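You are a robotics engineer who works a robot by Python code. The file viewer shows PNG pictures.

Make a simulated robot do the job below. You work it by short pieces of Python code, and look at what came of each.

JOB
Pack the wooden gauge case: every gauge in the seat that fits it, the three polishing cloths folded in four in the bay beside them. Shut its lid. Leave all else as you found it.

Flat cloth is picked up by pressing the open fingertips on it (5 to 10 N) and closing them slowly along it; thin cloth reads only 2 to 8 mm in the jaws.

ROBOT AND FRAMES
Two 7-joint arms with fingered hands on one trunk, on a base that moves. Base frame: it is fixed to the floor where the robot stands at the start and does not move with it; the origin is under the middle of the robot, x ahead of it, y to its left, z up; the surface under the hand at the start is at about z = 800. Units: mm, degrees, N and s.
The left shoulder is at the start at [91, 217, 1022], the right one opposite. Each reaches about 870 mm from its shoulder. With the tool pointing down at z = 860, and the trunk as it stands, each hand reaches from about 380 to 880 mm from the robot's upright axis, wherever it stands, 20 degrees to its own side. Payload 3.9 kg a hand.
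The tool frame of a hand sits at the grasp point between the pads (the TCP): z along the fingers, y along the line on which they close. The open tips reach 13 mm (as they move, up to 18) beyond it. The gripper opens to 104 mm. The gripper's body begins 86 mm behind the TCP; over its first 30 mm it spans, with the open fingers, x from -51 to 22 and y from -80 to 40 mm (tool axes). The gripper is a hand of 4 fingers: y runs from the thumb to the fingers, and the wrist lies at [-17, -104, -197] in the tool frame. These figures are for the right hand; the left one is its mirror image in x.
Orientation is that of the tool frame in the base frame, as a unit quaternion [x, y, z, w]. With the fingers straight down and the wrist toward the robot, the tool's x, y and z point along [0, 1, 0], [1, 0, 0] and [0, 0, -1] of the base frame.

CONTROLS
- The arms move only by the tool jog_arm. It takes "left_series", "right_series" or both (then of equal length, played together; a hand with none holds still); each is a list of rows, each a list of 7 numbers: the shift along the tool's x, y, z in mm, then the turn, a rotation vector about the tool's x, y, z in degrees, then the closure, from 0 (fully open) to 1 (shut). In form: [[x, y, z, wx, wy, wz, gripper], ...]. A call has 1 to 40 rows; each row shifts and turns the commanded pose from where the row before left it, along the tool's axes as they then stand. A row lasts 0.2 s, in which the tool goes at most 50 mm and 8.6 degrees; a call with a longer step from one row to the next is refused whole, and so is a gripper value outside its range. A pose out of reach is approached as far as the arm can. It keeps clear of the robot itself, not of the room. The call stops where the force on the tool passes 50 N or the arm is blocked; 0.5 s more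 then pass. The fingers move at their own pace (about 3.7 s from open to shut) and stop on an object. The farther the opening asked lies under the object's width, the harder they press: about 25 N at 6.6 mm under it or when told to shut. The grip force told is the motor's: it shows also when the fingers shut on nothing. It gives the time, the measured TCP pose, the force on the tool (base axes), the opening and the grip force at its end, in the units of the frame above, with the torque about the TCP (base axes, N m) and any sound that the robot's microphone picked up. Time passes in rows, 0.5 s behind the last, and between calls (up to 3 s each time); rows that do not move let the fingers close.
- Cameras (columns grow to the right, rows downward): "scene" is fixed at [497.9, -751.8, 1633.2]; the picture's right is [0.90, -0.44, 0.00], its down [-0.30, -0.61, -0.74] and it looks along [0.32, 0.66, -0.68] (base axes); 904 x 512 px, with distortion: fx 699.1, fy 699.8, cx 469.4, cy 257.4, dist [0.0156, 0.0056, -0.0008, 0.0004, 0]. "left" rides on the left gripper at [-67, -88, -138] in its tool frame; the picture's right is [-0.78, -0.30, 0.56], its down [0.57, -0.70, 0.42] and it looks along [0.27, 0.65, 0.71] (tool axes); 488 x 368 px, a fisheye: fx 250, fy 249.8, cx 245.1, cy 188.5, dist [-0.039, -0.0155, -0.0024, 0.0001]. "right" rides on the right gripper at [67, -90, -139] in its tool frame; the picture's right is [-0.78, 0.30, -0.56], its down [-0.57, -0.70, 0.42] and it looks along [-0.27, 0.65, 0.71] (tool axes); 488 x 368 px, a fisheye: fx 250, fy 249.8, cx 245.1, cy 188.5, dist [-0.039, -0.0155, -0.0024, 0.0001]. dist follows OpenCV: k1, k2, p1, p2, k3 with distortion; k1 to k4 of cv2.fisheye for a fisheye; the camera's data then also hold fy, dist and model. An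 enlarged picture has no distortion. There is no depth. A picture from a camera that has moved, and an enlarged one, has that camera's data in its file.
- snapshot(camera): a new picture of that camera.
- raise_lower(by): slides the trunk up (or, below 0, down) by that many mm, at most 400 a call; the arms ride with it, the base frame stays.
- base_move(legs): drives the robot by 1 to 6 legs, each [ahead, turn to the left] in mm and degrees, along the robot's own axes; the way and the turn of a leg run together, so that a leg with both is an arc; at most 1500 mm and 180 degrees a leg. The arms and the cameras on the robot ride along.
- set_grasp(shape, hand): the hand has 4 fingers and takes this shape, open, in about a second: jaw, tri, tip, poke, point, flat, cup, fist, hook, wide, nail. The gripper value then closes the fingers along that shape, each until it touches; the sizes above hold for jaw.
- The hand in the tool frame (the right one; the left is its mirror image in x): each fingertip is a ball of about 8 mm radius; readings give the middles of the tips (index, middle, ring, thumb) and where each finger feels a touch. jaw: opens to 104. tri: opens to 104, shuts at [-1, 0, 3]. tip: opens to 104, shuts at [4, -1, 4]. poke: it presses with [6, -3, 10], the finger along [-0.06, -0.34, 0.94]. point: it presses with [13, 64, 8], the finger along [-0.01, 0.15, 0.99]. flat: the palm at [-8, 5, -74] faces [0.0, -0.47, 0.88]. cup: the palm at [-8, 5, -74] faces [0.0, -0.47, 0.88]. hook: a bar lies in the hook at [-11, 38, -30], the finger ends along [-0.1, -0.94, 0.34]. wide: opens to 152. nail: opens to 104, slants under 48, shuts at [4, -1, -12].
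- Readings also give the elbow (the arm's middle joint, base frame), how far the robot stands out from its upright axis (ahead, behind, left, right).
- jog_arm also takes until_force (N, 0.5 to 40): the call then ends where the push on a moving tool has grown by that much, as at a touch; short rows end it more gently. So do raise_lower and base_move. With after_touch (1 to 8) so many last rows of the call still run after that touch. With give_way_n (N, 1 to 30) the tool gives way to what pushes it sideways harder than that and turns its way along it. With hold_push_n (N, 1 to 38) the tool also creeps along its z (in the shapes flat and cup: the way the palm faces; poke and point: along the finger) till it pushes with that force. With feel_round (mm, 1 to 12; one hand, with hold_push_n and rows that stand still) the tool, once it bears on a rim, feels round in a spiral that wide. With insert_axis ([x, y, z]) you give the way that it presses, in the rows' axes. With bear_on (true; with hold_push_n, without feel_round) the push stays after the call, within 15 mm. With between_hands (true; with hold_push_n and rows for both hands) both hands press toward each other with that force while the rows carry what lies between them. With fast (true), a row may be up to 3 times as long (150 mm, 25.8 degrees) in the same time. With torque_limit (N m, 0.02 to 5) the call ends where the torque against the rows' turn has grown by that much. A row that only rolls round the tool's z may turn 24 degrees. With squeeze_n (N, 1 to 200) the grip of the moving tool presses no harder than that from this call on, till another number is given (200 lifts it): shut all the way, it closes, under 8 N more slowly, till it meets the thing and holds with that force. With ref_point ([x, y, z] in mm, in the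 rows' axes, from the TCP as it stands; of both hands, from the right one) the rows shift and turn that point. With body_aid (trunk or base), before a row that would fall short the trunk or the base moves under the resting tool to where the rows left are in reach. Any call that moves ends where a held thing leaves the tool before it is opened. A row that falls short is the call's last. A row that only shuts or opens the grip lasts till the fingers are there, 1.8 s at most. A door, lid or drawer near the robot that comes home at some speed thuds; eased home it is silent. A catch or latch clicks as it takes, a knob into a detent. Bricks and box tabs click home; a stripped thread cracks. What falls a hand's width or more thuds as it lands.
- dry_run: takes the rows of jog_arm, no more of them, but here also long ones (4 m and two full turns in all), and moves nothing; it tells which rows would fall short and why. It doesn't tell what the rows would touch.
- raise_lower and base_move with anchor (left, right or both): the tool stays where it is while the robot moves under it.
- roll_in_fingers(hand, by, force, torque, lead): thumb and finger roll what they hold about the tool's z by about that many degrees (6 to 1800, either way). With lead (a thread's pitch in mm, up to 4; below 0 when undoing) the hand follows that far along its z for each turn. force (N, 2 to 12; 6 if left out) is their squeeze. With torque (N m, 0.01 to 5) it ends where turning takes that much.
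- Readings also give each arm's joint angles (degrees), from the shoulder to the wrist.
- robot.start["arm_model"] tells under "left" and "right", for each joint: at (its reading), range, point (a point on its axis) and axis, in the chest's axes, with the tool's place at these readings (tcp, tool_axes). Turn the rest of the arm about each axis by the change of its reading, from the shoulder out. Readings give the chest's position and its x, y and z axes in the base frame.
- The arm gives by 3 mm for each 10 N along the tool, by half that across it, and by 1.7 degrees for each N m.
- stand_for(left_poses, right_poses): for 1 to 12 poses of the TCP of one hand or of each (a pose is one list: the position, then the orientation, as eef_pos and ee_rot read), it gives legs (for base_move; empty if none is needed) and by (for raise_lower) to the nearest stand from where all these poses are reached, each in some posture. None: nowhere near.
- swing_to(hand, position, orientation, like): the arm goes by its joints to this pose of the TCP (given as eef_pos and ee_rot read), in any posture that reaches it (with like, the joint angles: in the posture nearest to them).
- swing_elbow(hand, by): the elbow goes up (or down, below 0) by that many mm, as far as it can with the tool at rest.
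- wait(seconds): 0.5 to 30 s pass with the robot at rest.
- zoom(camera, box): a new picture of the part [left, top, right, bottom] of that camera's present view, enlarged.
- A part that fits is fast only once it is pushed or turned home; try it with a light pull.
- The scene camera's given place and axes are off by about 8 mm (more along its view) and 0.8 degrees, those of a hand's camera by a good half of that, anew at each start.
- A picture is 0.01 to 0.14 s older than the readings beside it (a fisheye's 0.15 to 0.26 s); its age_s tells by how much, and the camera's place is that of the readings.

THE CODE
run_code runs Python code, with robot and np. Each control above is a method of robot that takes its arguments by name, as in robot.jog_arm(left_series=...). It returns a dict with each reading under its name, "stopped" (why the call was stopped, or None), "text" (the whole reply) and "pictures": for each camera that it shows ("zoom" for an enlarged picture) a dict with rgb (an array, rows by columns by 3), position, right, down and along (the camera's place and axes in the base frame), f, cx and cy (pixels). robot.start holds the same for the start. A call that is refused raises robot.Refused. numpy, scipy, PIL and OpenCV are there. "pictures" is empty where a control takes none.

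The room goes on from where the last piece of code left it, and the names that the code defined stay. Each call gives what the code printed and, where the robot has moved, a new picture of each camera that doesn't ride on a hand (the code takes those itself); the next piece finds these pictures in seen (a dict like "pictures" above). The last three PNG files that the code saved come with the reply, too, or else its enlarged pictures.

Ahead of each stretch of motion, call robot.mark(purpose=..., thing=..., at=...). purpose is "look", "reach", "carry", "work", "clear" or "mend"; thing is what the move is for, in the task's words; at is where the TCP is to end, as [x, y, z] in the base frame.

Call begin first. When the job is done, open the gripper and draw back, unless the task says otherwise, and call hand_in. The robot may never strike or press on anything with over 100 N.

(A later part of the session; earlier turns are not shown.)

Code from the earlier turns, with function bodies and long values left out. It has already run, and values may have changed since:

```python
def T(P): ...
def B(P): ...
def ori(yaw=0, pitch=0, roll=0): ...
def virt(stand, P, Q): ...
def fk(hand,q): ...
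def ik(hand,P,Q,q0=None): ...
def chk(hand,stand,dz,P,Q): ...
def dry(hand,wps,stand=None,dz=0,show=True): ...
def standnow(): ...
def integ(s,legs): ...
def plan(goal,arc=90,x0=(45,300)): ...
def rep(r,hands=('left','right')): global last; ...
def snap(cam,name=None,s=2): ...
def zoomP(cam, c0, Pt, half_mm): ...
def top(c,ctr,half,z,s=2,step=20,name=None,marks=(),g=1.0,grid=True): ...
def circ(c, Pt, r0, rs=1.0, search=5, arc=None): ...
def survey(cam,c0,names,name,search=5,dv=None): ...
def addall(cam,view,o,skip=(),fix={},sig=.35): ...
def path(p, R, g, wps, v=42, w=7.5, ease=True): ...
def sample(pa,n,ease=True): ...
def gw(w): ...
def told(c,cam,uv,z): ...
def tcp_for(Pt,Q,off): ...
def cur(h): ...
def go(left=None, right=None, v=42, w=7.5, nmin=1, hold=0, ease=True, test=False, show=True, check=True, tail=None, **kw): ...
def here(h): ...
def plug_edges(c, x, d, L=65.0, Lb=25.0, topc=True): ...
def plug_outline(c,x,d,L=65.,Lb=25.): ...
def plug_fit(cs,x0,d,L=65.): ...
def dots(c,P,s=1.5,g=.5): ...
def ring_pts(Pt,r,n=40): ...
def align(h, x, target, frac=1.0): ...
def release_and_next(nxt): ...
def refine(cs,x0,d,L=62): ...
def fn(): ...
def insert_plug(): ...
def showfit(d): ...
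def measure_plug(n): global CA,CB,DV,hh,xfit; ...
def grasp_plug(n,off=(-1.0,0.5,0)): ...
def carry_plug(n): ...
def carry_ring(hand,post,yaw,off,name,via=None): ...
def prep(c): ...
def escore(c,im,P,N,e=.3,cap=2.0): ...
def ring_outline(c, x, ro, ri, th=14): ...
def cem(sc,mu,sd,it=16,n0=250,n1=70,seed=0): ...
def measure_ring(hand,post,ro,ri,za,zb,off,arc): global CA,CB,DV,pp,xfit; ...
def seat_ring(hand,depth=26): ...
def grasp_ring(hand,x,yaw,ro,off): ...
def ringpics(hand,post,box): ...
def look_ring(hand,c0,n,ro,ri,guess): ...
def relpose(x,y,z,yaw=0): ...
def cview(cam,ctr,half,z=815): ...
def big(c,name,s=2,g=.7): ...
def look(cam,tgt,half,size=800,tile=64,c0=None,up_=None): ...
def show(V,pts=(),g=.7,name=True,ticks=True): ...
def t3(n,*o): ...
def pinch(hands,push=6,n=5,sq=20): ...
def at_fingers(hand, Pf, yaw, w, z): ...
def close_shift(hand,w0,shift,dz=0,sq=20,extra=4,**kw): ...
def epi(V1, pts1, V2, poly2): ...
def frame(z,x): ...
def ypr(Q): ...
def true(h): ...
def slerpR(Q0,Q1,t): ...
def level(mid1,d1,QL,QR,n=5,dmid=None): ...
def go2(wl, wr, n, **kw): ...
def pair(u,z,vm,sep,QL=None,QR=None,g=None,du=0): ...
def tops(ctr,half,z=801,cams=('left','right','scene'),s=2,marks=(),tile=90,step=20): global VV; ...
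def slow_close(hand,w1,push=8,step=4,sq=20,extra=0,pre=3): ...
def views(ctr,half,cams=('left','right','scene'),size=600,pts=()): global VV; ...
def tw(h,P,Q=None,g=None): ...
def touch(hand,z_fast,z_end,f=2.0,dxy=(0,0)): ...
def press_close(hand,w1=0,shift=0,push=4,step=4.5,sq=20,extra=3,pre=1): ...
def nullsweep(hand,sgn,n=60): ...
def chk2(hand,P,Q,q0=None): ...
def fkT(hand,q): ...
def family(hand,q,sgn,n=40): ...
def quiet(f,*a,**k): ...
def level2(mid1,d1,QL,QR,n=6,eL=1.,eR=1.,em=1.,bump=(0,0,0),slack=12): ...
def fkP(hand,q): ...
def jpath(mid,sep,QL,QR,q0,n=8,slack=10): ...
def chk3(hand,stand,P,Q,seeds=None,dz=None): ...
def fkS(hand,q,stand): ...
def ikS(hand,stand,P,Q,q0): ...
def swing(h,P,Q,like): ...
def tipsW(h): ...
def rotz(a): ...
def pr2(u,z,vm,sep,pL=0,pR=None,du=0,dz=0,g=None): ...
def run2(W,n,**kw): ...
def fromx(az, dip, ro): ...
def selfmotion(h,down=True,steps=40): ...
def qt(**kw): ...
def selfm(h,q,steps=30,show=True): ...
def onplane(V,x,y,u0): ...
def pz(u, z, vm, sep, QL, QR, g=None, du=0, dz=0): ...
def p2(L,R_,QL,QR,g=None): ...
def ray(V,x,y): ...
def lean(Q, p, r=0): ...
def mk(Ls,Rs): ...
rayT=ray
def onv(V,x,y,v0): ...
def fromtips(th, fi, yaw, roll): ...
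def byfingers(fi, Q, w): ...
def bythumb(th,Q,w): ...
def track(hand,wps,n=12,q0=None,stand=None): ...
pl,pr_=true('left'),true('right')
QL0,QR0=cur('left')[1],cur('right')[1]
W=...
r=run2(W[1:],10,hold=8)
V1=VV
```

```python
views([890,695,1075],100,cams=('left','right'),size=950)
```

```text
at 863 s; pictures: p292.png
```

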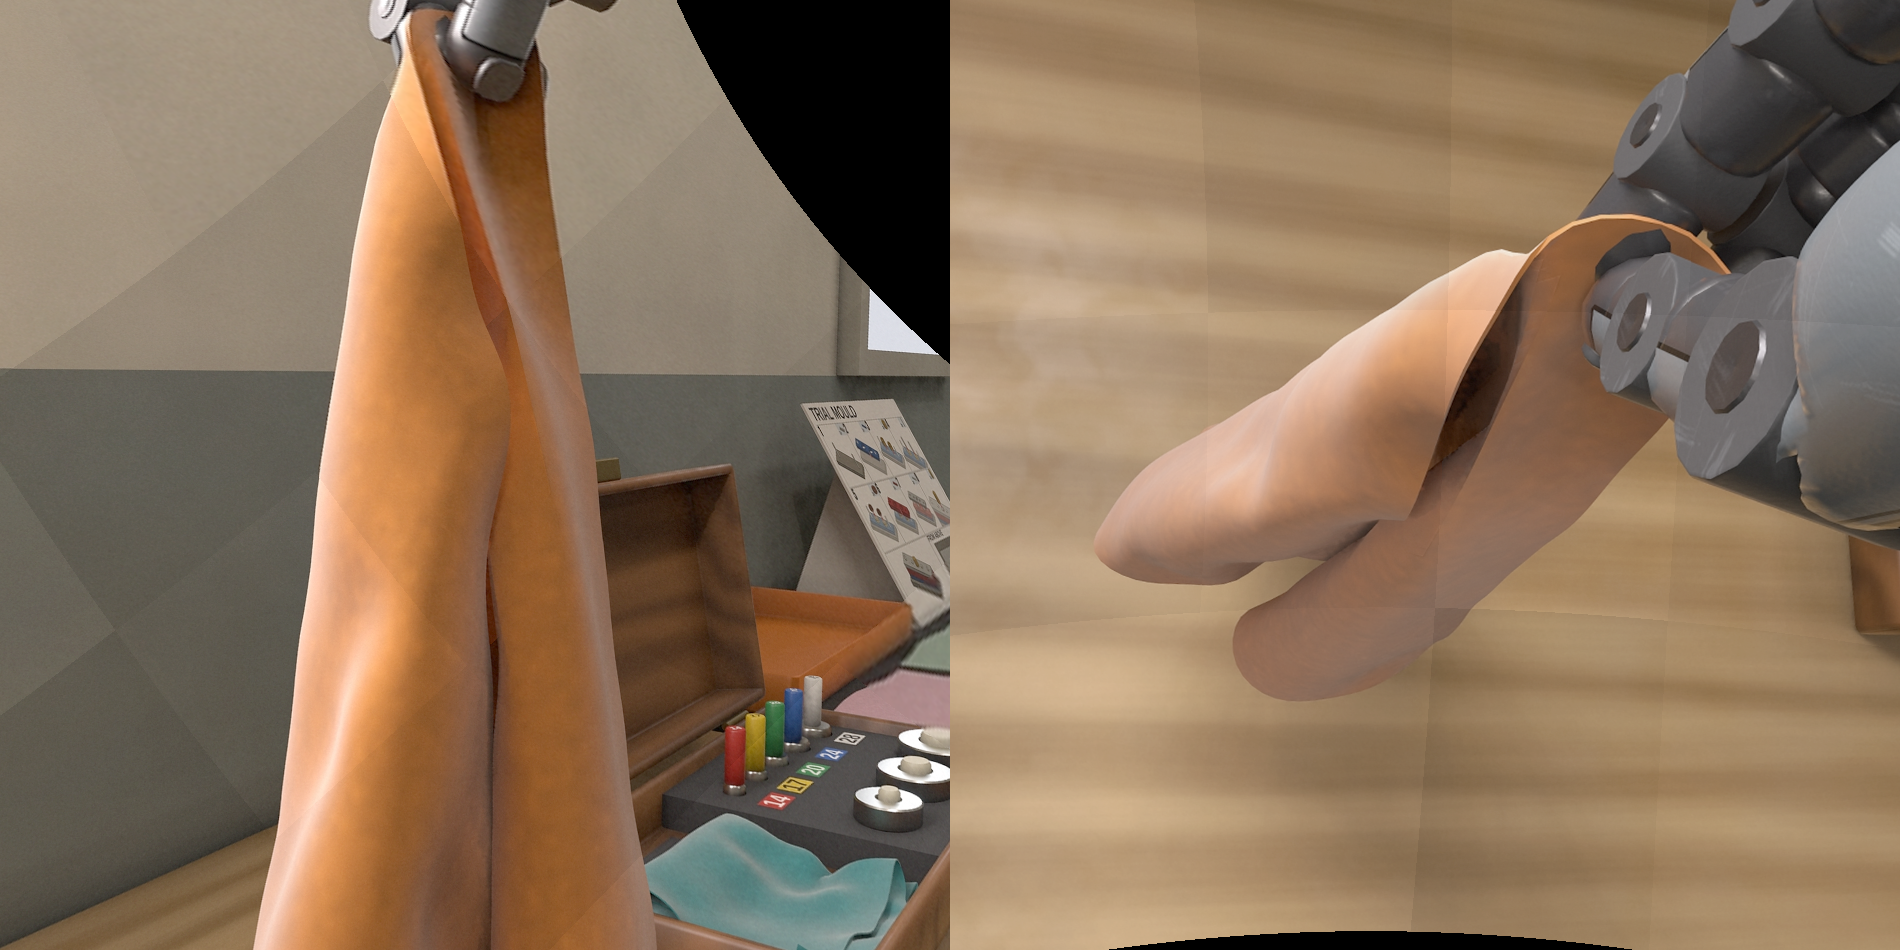

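```python
L_,R_=VV['left'],VV['right']
t3('kink',(L_,507,385),(R_,458,518))
epi(L_,[(409,40),(420,90),(440,160),(458,225),(478,300)],R_,[(650,216),(610,228),(580,255),(550,305),(520,360),(495,420),(480,470),(458,518)])
# silhouettes of the two lobes
epi(L_,[(395,100),(370,170),(348,270),(330,400),(312,550),(295,700)],R_,[(555,251),(520,262),(440,305),(370,355),(300,410),(200,470),(145,545)])
epi(L_,[(472,120),(485,220),(505,300),(508,450),(493,560),(497,700)],R_,[(575,285),(560,370),(520,440),(470,505),(420,545),(350,580),(285,630)])
```

```text
kink [ 877.   703.2 1094. ] [0.2 0.2]
(409, 40) [ 898.2  706.2 1162.6] [0. 0.] [559.5 289.2]
(420, 90) [ 895.4  706.4 1152.4] [0. 0.] [535.8 331. ]
(440, 160) [ 890.5  706.5 1138.3] [0. 0.] [508.1 388.5]
(458, 225) [ 886.8  705.5 1125.5] [0. 0.] [491.9 430.5]
(478, 300) [ 883.4  703.5 1110.8] [0. 0.] [480.4 468.8]
(395, 100) [ 862.5  759.3 1136.8] [1.5 1.5] [145.1 544.9]
(370, 170) [ 913.2  700.4 1139.3] [0. 0.] [545.5 254. ]
(348, 270) [ 916.6  703.9 1118.2] [0. 0.] [488.9 278.7]
(330, 400) [ 924.5  701.1 1090.3] [0. 0.] [465.1 291.5]
(312, 550) [ 937.4  693.3 1054.6] [0. 0.] [458.9 294.8]
(295, 700) [ 953.2  682.8 1013.3] [0. 0.] [458.9 294.8]
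(472, 120) [ 883.9  704.9 1145.5] [0. 0.] [532.4 418.3]
(485, 220) [ 881.8  703.5 1126.3] [0. 0.] [505.3 459.1]
(505, 300) [ 873.   709.8 1110.1] [0. 0.] [445. 525.]
(508, 450) [ 858.7  731.2 1083.5] [0. 0.] [302.6 616.4]
(493, 560) [ 888.9  689.6 1056.2] [0. 0.] [476.1 497.1]
(497, 700) [ 871.3  715.  1034.3] [0. 0.] [347.8 581.7]
at 863 s; pictures: none, as the robot has not moved
```

```python
for P,Qx in [([895,660,1135],(-40,-15,-15)),([895,620,1135],(-45,-15,-15)),([860,620,1135],(-45,-15,-15)),([895,660,1135],(-30,-20,-20)),([895,660,1135],(-45,-25,0)),([895,660,1135],(-50,-30,10))]:
    print(P,Qx,qt(right=[tw('right',P,ori(*Qx))]));track('right',[(P,ori(*Qx))])
for P,Qx in [([885,680,1090],(70,0,-75)),([885,680,1090],(80,0,-75)),([885,640,1090],(65,0,-75)),([885,680,1090],(60,0,-75))]:
    print(P,Qx,qt(left=[tw('left',P,ori(*Qx))]));track('left',[(P,ori(*Qx))])
```

```text
[895, 660, 1135] (-40, -15, -15) (True, "5 rows: ['every row is in reach']")
   [ 125   19 -107   59  115  -94   83] e0 m21 [ 592.  511. 1348.]
[895, 620, 1135] (-45, -15, -15) (True, "5 rows: ['every row is in reach']")
   [ 125   25 -108   64  115  -94   86] e0 m21 [ 590.  483. 1357.]
[860, 620, 1135] (-45, -15, -15) (True, "5 rows: ['every row is in reach']")
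   [ 128   31 -108   77  116  -93   92] e0 m22 [ 575.  458. 1378.]
[895, 660, 1135] (-30, -20, -20) (True, "6 rows: ['every row is in reach']")
   [ 123   15 -107   51  116  -96   66] e0 m19 [ 596.  527. 1334.]
[895, 660, 1135] (-45, -25, 0) (True, "5 rows: ['every row is in reach']")
   [120  32 -97  71 114 -88  97] e0 m27 [ 595.  440. 1347.]
[895, 660, 1135] (-50, -30, 10) (True, "6 rows: ['every row is in reach']")
   [115  41 -91  81 111 -82 111] e0 m33 [ 591.  394. 1338.]
[885, 680, 1090] (70, 0, -75) (True, "10 rows: ['every row is in reach']")
   [ 24  -1 -37 106 -55 -84 135] e0 m22 [500. 857. 915.]
[885, 680, 1090] (80, 0, -75) (True, "11 rows: ['every row is in reach']")
   [ 28  -6 -37  98 -62 -92 140] e0 m17 [511. 832. 926.]
[885, 640, 1090] (65, 0, -75) (True, "9 rows: ['every row is in reach']")
   [ 26  -1 -40 104 -52 -83 136] e0 m22 [511. 852. 921.]
[885, 680, 1090] (60, 0, -75) (True, "8 rows: ['every row is in reach']")
   [ 20   3 -36 113 -47 -76 129] e0 m26 [489. 881. 907.]
at 863 s; pictures: scene
```

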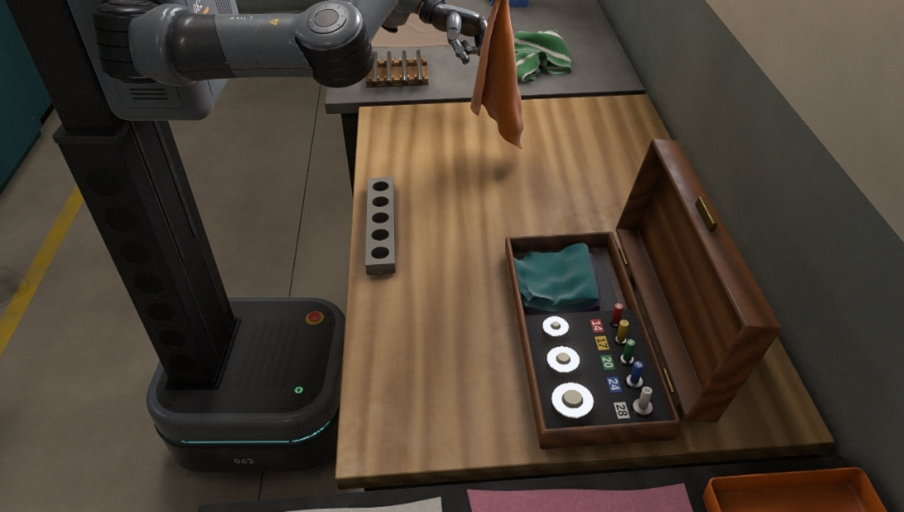

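```python
robot.mark(purpose='reach',thing='edge of the orange polishing cloth',at=B([885,685,1090]).tolist())
L=[tw('left',[835,745,1085],ori(52,0,-75),gw(22))]
R_=[tw('right',[895,670,1137],ori(-45,-25,-15))]
print(qt(left=L,right=R_))
r=go(left=L,right=R_,hold=6)
print(r['left_joint angles'],r['right_joint angles'])
S0=snap('scene')
views([890,680,1050],110,cams=('left','right','scene'),size=660)
```

```text
(True, "7 rows: ['every row is in reach']")
t=865.6 stopped: None
  left T [ 838.8  744.6 1087.9] ypr [ 51.9  -0.  -74.9] F [ 0.3  0.6 -1.2] w 22.6 gf 0.1 {'left_mean force': [0.37, 0.52, -1.15]}
  right T [ 893.5  670.2 1134.5] ypr [-44.8 -25.  -14.7] F [ 0.5  0.6 -0.1] w 1.5 gf 19.8 {'right_mean force': [0.63, 0.45, -0.03]}
[18.9, 41.9, -42.2, 136.0, -25.1, -79.6, 146.3] [108.2, 15.0, -74.1, 46.1, 91.4, -111.9, 83.4]
at 867 s; pictures: scene, p293.png
```

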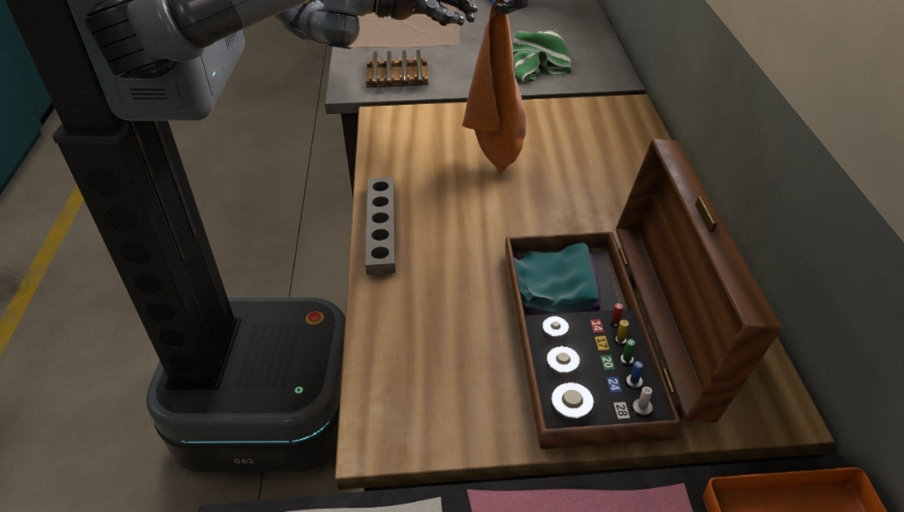

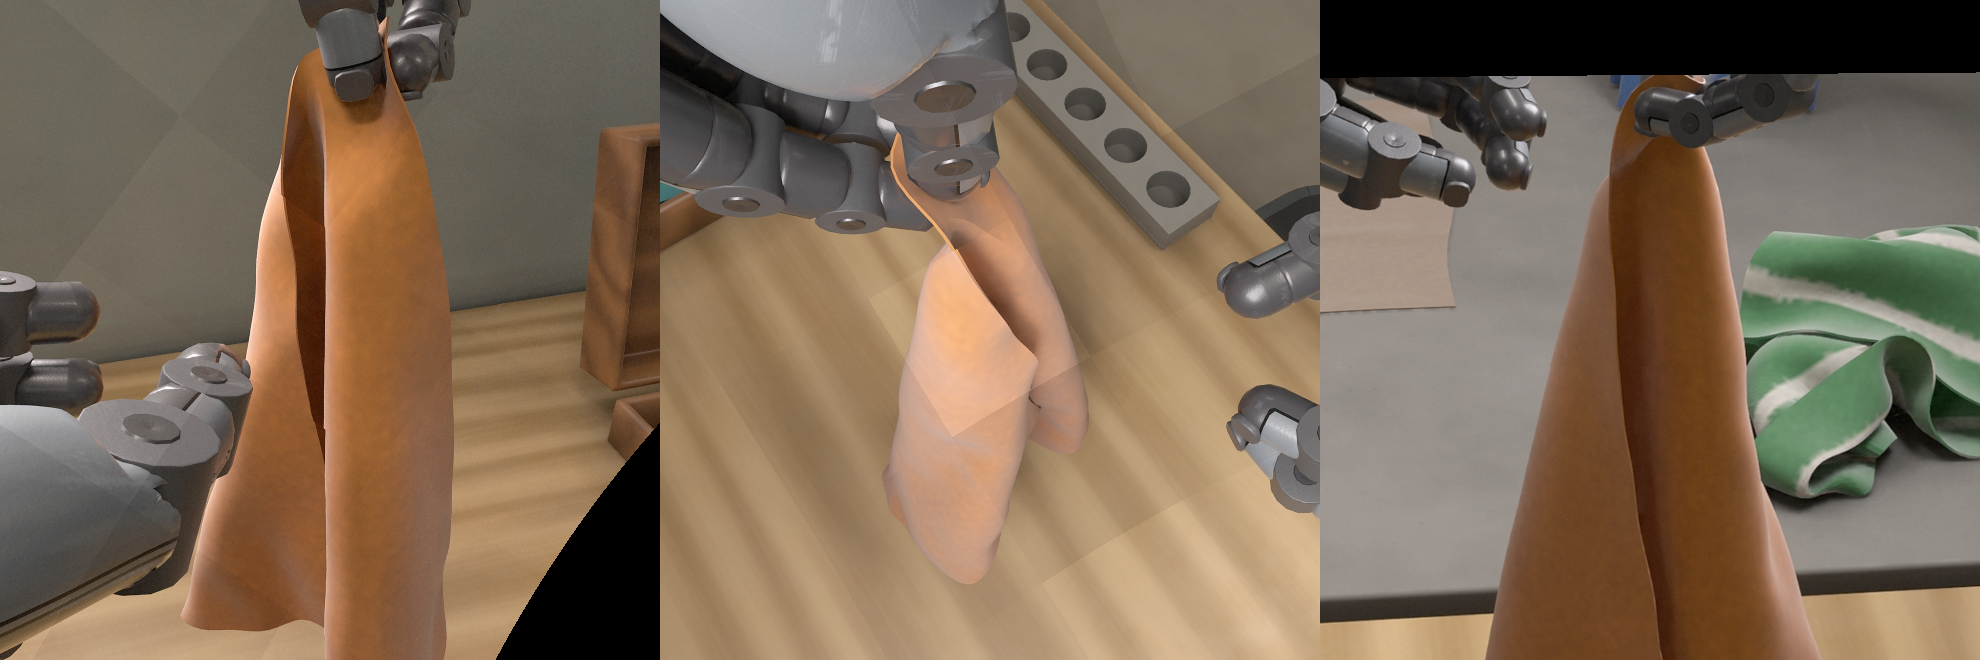

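```python
S0=snap('scene')
views([885,688,1070],70,cams=('left','right'),size=950)
```

```text
at 871 s; pictures: p294.png
```

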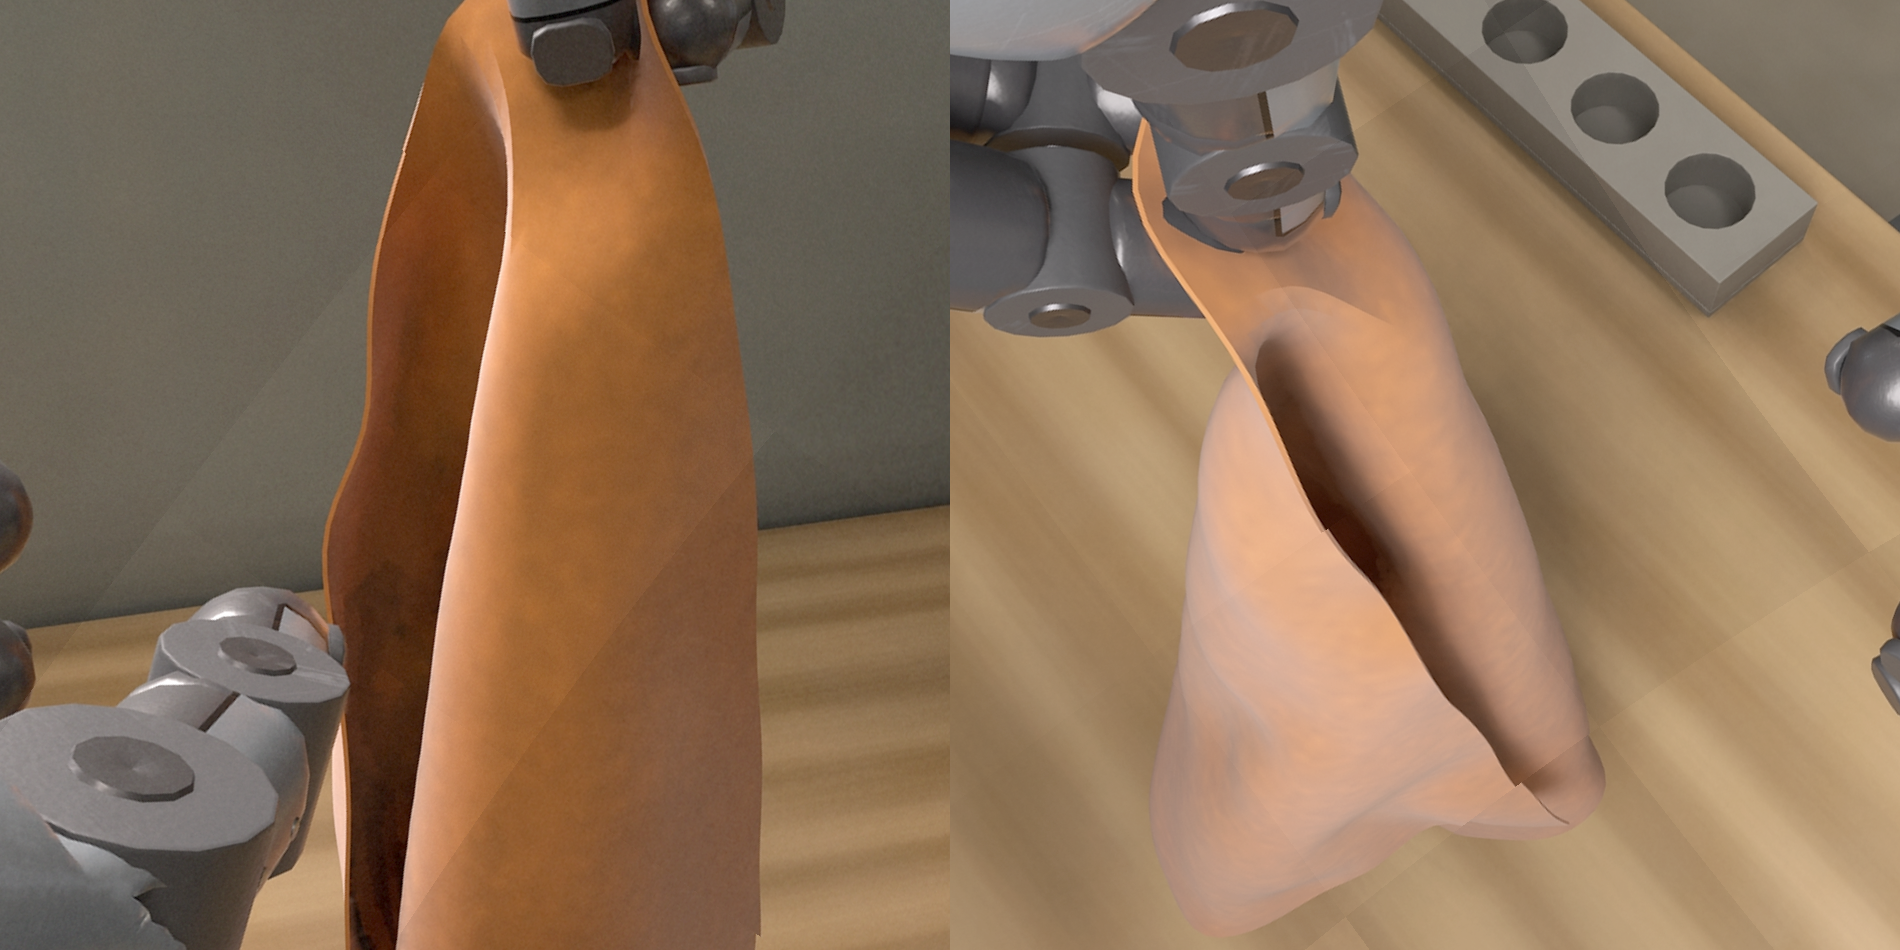

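```python
S0=snap('scene')
views([875,690,940],100,cams=('left','right','scene'),size=660)
```

```text
at 872 s; pictures: p295.png
```

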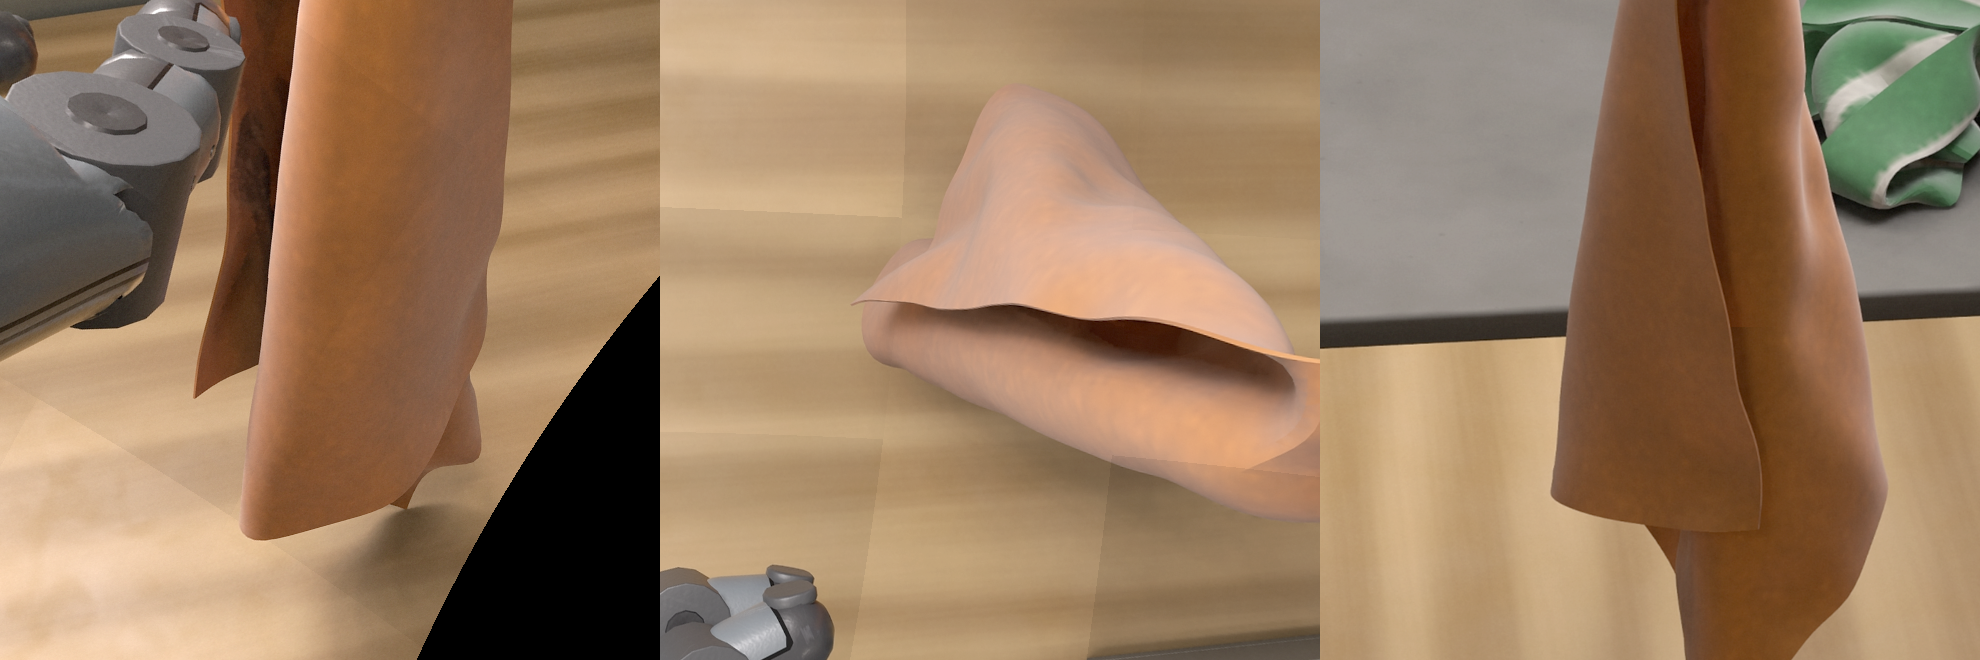

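```python
L_,R_,S_=VV['left'],VV['right'],VV['scene']
Bc=t3('B',(L_,194,398),(R_,190,304))
epi(L_,[(200,372),(211,338),(222,290),(229,230),(229,150)],R_,[(190,304),(215,300),(250,303),(290,308),(330,305),(370,306),(420,318),(470,319)])
epi(L_,[(210,387),(230,376),(255,366)],R_,[(190,304),(205,288),(225,270),(250,255),(272,240),(285,190)])
t3('C',(S_,440,527),(L_,470,375))
for p,V in [((240,525),L_),((204,340),R_)]:
    o,d=rayT(V,*p);print([(o+d*(z-o[2])/d[2]).round() for z in (890,900,910)])
t3('Clobe',(L_,250,535),(S_,232,492),(R_,204,335))
```

```text
B [879.6 731.6 914.4] [1.8 1.8]
(200, 372) [881.6 730.1 924.2] [0. 0.] [192.  303.7]
(211, 338) [884.5 725.  936. ] [0.1 0.1] [211.7 300.5]
(222, 290) [887.1 719.6 953.8] [0. 0.] [237.6 301.9]
(229, 230) [890.  715.2 974.9] [0.1 0.1] [263.4 304.7]
(229, 150) [ 893.8  712.5 1000.7] [0. 0.] [289.2 307.9]
(210, 387) [882.  727.7 914.8] [0. 0.] [196.8 296.7]
(230, 376) [887.8 720.3 910.6] [0. 0.] [218.4 275.9]
(255, 366) [892.8 710.9 906.4] [0.1 0.1] [245.7 257.6]
C [893.1 638.3 892.6] [11.5 11.5]
[array([845., 728., 890.]), array([839., 728., 900.]), array([834., 729., 910.])]
[array([862., 723., 890.]), array([865., 724., 900.]), array([867., 725., 910.])]
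Clobe [853.5 722.6 863.1] [1.7 6.  5.1]
at 872 s; pictures: none, as the robot has not moved
```

```python
robot.mark(purpose='reach',thing='second corner of the orange polishing cloth',at=B([890,715,926]).tolist())
QL=ori(22,0,-68);zL=T(QL[:,2]*100)/100;yL=T(QL[:,1]*100)/100
L=[tw('left',[845,775,1010],ori(38,0,-72),gw(20)),tw('left',np.array([891,713,925])-58*zL+4*yL,QL,gw(19))]
print(qt(left=L))
r=go(left=L,v=32,hold=5)
print(r['left_joint angles'])
S0=snap('scene')
views([882,722,925],55,cams=('left','right'),size=850)
```

```text
(True, "5 rows: ['every row is in reach']")
t=874.0 stopped: None
  left T [877.6 764.  949.6] ypr [ 22.1  -0.  -67.8] F [ 0.   0.5 -1.1] w 18.5 gf 0.0 {'left_mean force': [0.24, 0.23, -1.38]}
[9.1, 58.0, -37.3, 117.6, -9.7, -24.3, 140.2]
at 874 s; pictures: scene, p296.png
```

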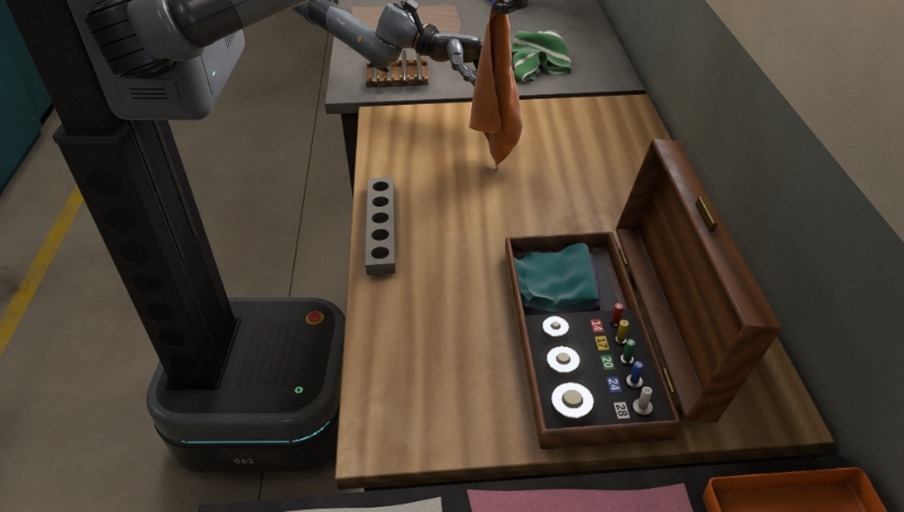

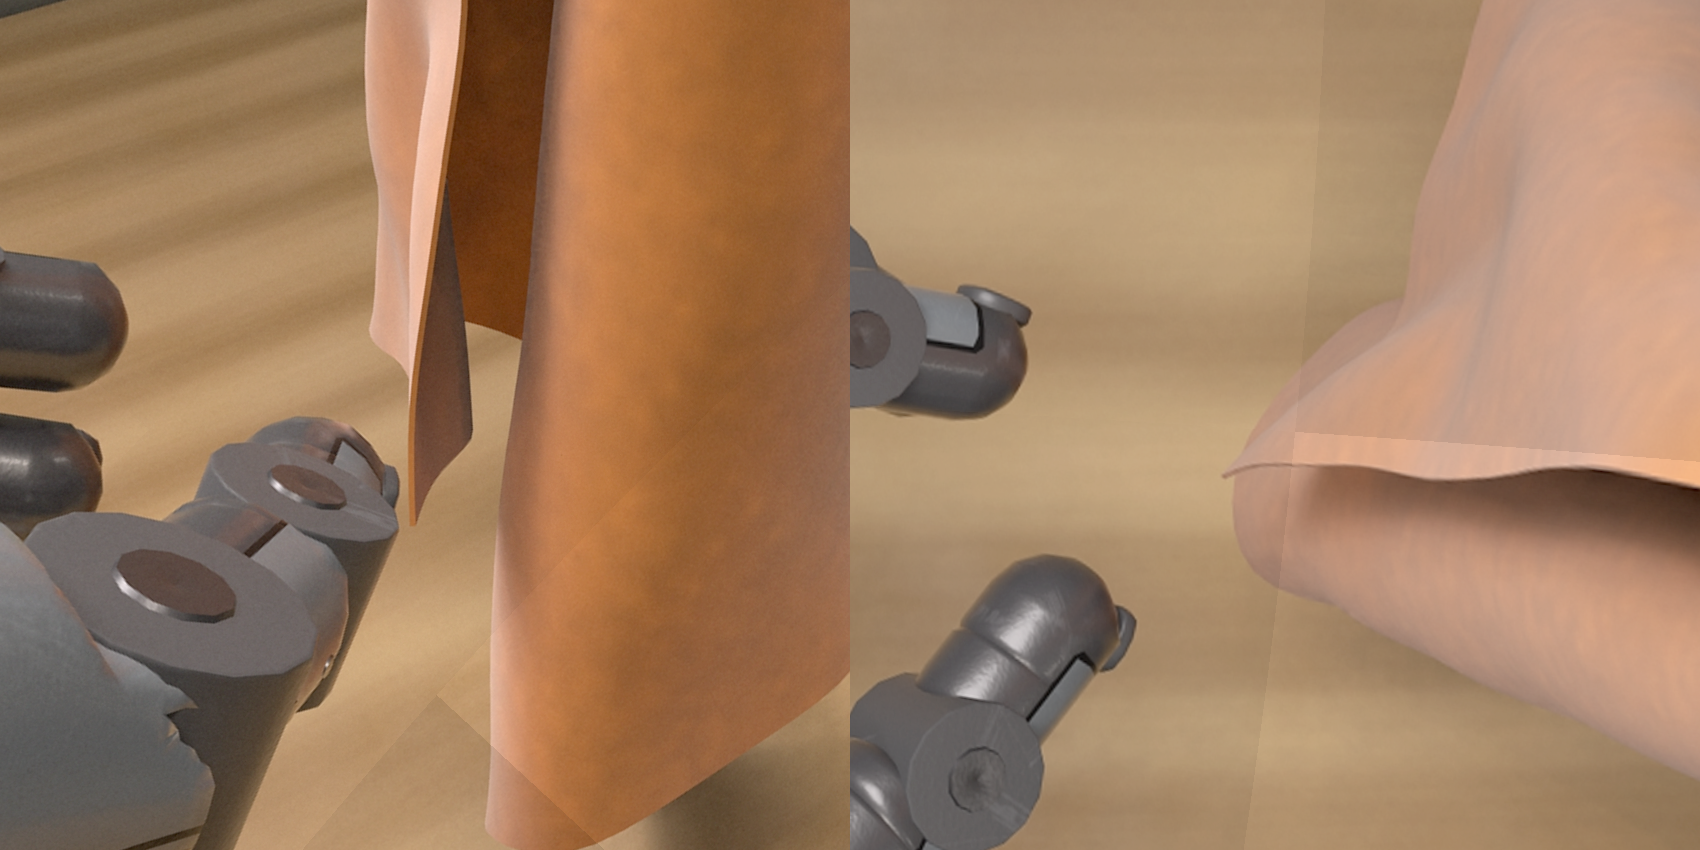

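```python
L_,R_=VV['left'],VV['right']
Bc=t3('B',(L_,413,525),(R_,372,477))
epi(L_,[(411,450),(413,380),(424,300),(440,200),(460,50)],R_,[(372,477),(400,467),(450,465),(520,470),(600,480),(680,474),(750,467),(850,486)])
epi(L_,[(432,485),(452,460),(471,437)],R_,[(372,477),(395,450),(430,420),(480,378),(540,338),(555,300)])
t3('thumb',(L_,308,475),(R_,203,618));t3('index',(L_,65,322),(R_,117,358));print([t.round(1) for t in tipsW('left')])
epi(L_,[(487,820),(492,650),(505,500),(522,370),(535,220)],R_,[(385,480),(385,530),(400,568),(440,592),(520,620),(600,658)])
```

```text
B [874.  728.9 917.3] [0.8 0.8]
(411, 450) [876.  728.7 928.1] [0. 0.] [374.8 476. ]
(413, 380) [878.7 726.3 936.2] [0. 0.] [400.3 467. ]
(424, 300) [880.7 723.1 945.7] [0. 0.] [433.2 465.7]
(440, 200) [882.8 719.1 957.3] [0. 0.] [478.2 467. ]
(460, 50) [885.4 714.3 974.3] [0. 0.] [538.9 472.4]
(432, 485) [878.9 723.1 917.4] [0. 0.] [409.8 437.3]
(452, 460) [884.4 715.4 914. ] [0. 0.] [464.8 390.8]
(471, 437) [888.7 708.8 912. ] [0. 0.] [512.6 356.3]
thumb [862.4 751.9 945.3] [0.5 0.5]
index [895.8 762.  950.9] [0.8 0.8]
[array([892.9, 764.2, 952.4]), array([891.1, 771.7, 935. ]), array([845.1, 818.6, 939. ]), array([858.8, 756.1, 945.8])]
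(487, 820) [863.2 723.1 864.9] [1.6 1.6] [385. 480.]
(492, 650) [863.6 724.9 900.3] [0. 0.] [385. 523.]
(505, 500) [862.8 724.4 926.7] [0. 0.] [407.8 572.7]
(522, 370) [864.2 721.3 944.2] [0. 0.] [446.1 594.1]
(535, 220) [866.7 718.2 962.2] [0. 0.] [490.5 609.7]
at 874 s; pictures: none, as the robot has not moved
```

```python
QL=ori(27,0,-72);zL=T(QL[:,2]*1000)/1000;yL=T(QL[:,1]*1000)/1000
Bc=np.array([874,728.9,917.3])-[3.2,-3.2,-1];e1=np.array([.22,-.2,.95]);e2=np.array([.6,-.78,-.19]);nB=np.array([.78,.61,-.05])
pin=Bc+17*e1+17*e2;th=pin-10*nB
L=[tw('left',bythumb(th-30*e2,QL,19),QL),tw('left',bythumb(th,QL,19),QL)]
r=go(left=L,v=14,hold=3)
print([t.round(1) for t in tipsW('left')],th)
S0=snap('scene')
views([885,715,928],50,cams=('left','right'),size=800)
```

```text
t=875.7 stopped: None
  left T [894.6 719.1 935.3] ypr [ 26.7  -0.2 -71.7] F [-0.1  0.4 -1.2] w 18.5 gf 0.0 {'left_mean force': [0.09, 0.25, -1.34]}
[array([909.7, 721.1, 938.6]), array([907.8, 727.4, 920.7]), array([858.1, 770.5, 920.5]), array([876.6, 709.9, 931.6])] [876.9 709.3 931.7]
at 876 s; pictures: scene, p297.png
```

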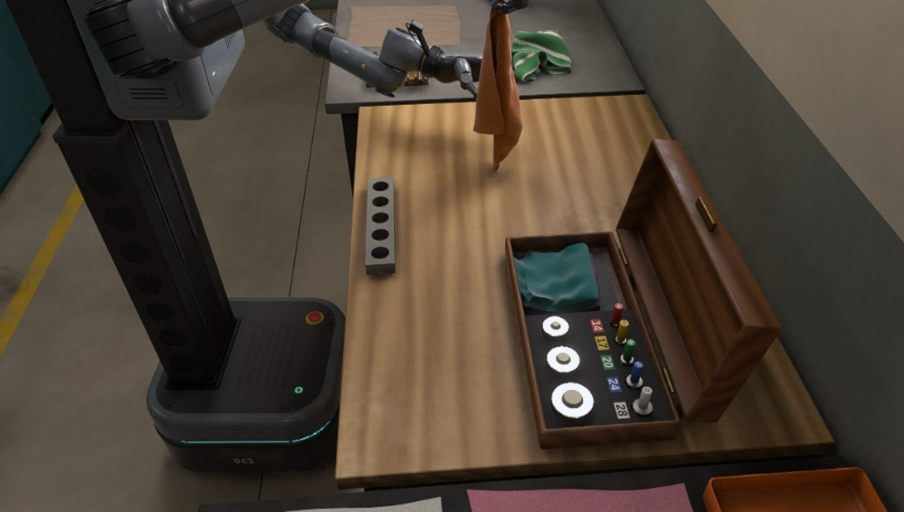

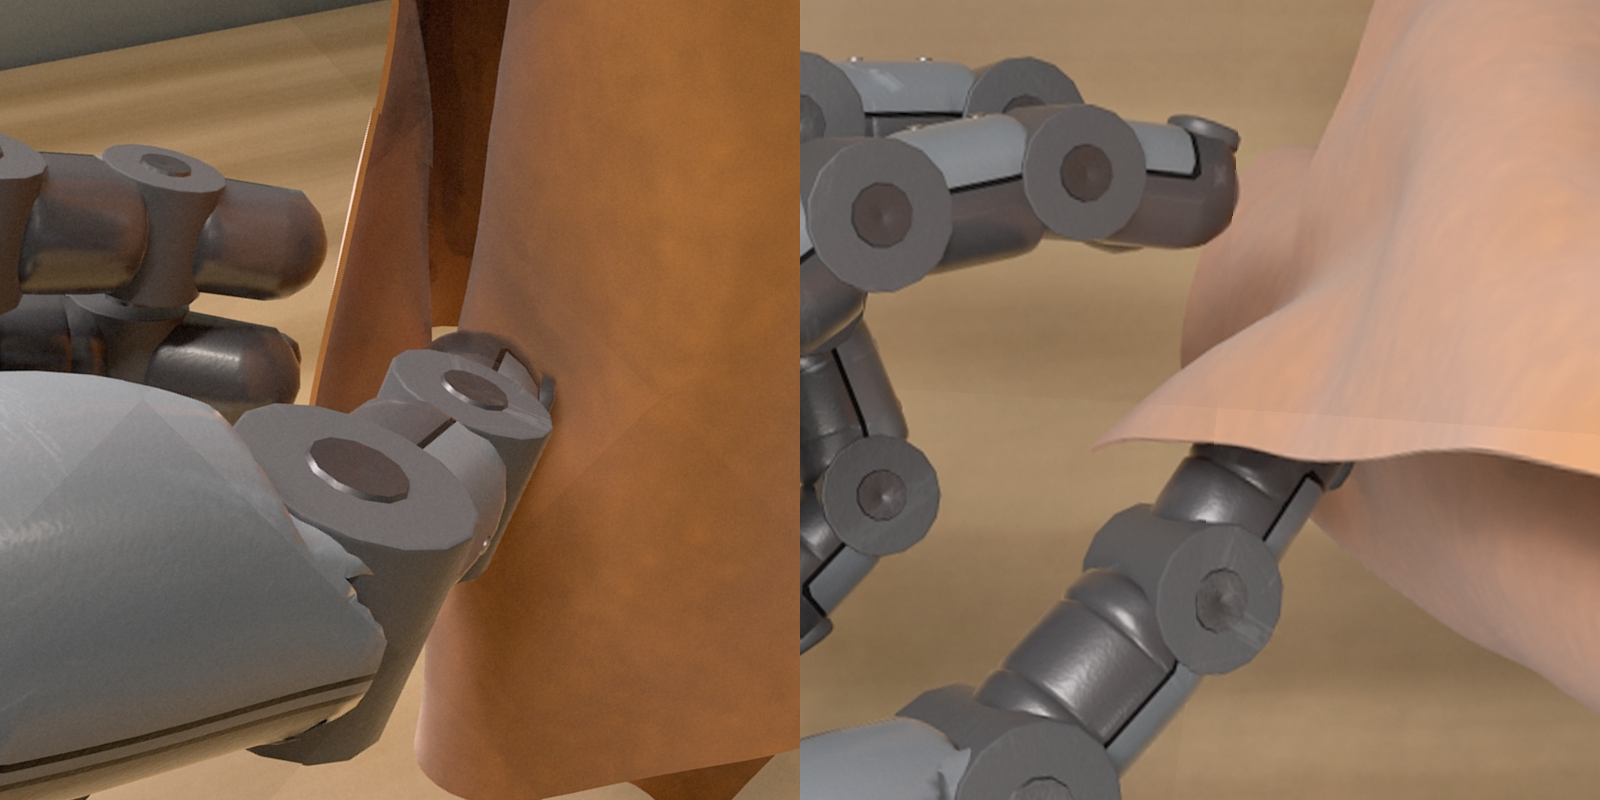

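```python
L_,R_=VV['left'],VV['right']
o,d=rayT(R_,293,451);Bn=o+d*(917.3-o[2])/d[2];print(Bn)
ix=t3('index',(L_,268,240),(R_,375,185));print(ix-tipsW('left')[0])
thc=tipsW('left')[3]+(ix-tipsW('left')[0]);print((thc-Bn)@e1,(thc-Bn)@e2,(thc-Bn)@nB)
```

```text
[876.7 727.5 917.3]
index [913.1 720.  937.2] [0.9 0.9]
[ 3.4 -1.2 -1.4]
16.77896687461073 14.133274777670536 -9.509826707513433
at 876 s; pictures: none, as the robot has not moved
```

```python
r=close_shift('left',18.5,-5,dz=1.5)
print(r['left_fingertips'])
views([888,715,928],50,cams=('left','right'),size=800)
```

```text
t=879.8 stopped: None
  left T [890.9 715.5 934.6] ypr [ 26.7  -0.2 -71.7] F [ 0.   0.5 -1.4] w 0.0 gf 20.1 {'left_mean force': [0.3, 0.29, -1.46]}
[[-6.9, 4.3, 5.0], [11.1, 1.0, 3.9], [30.6, -6.7, -58.1], [0.7, -5.8, 2.9]]
at 880 s; pictures: scene, p298.png
```

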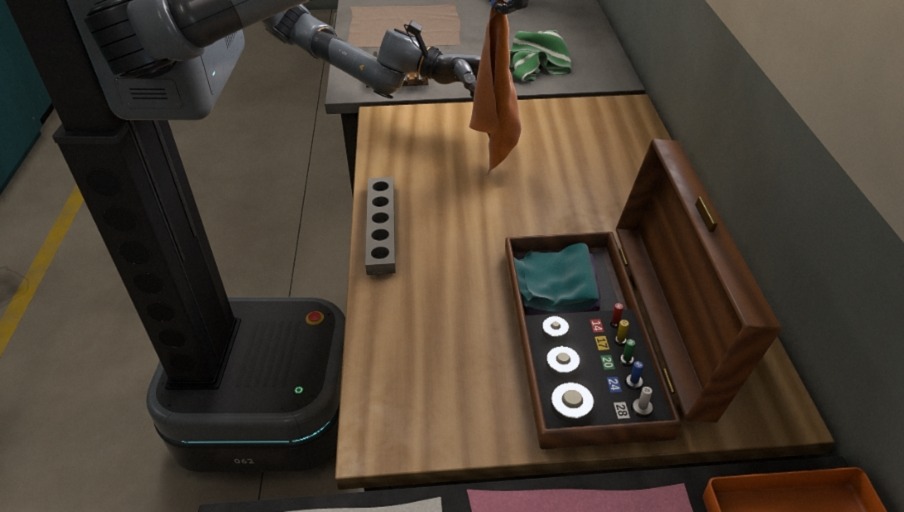

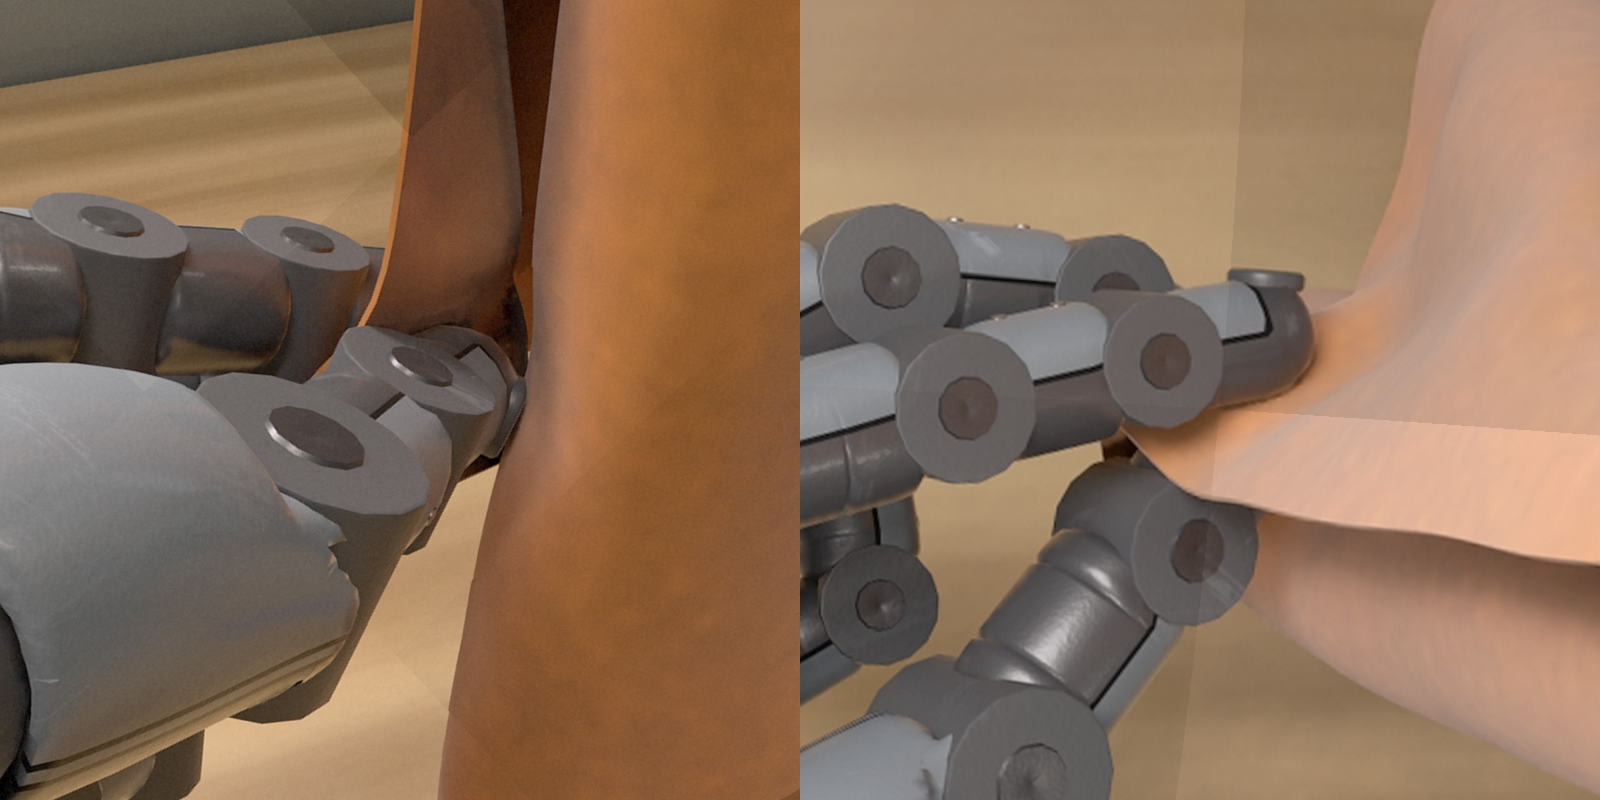

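```python
print(np.linalg.norm(true('left')-true('right')))
wl,wr=level2([850,680,1078],[0,-206,0],ori(0,0,-16),ori(0,0,16),slack=8,bump=(0,0,14))
print(go2(wl,wr,14,test=True))
robot.mark(purpose='work',thing='orange polishing cloth',at=B([850,783,1078]).tolist())
r=go2(wl,wr,14,hold=6)
print(r['left_joint angles'],r['right_joint angles'])
S0=snap('scene')
views([850,680,960],190,cams=('left','right','scene'),size=660)
```

```text
209.84957561174895
['every row is in reach']
True
t=884.9 stopped: None
  left T [ 852.7  782.7 1081.3] ypr [  0.4   0.4 -16.2] F [ 0.3  0.1 -0.2] w 0.0 gf 19.8 {'left_mean force': [0.38, 0.12, -0.15]}
  right T [ 848.3  577.2 1075.9] ypr [ 0.1 -0.2 15.9] F [-0.5  0.7  0.4] w 1.5 gf 19.9 {'right_mean force': [-0.06, 0.89, 0.37]}
[65.1, 82.3, -53.0, 130.2, 67.2, -66.4, 80.5] [81.3, 70.6, -69.0, 123.0, 68.7, -61.6, 78.4]
at 885 s; pictures: scene, p299.png
```

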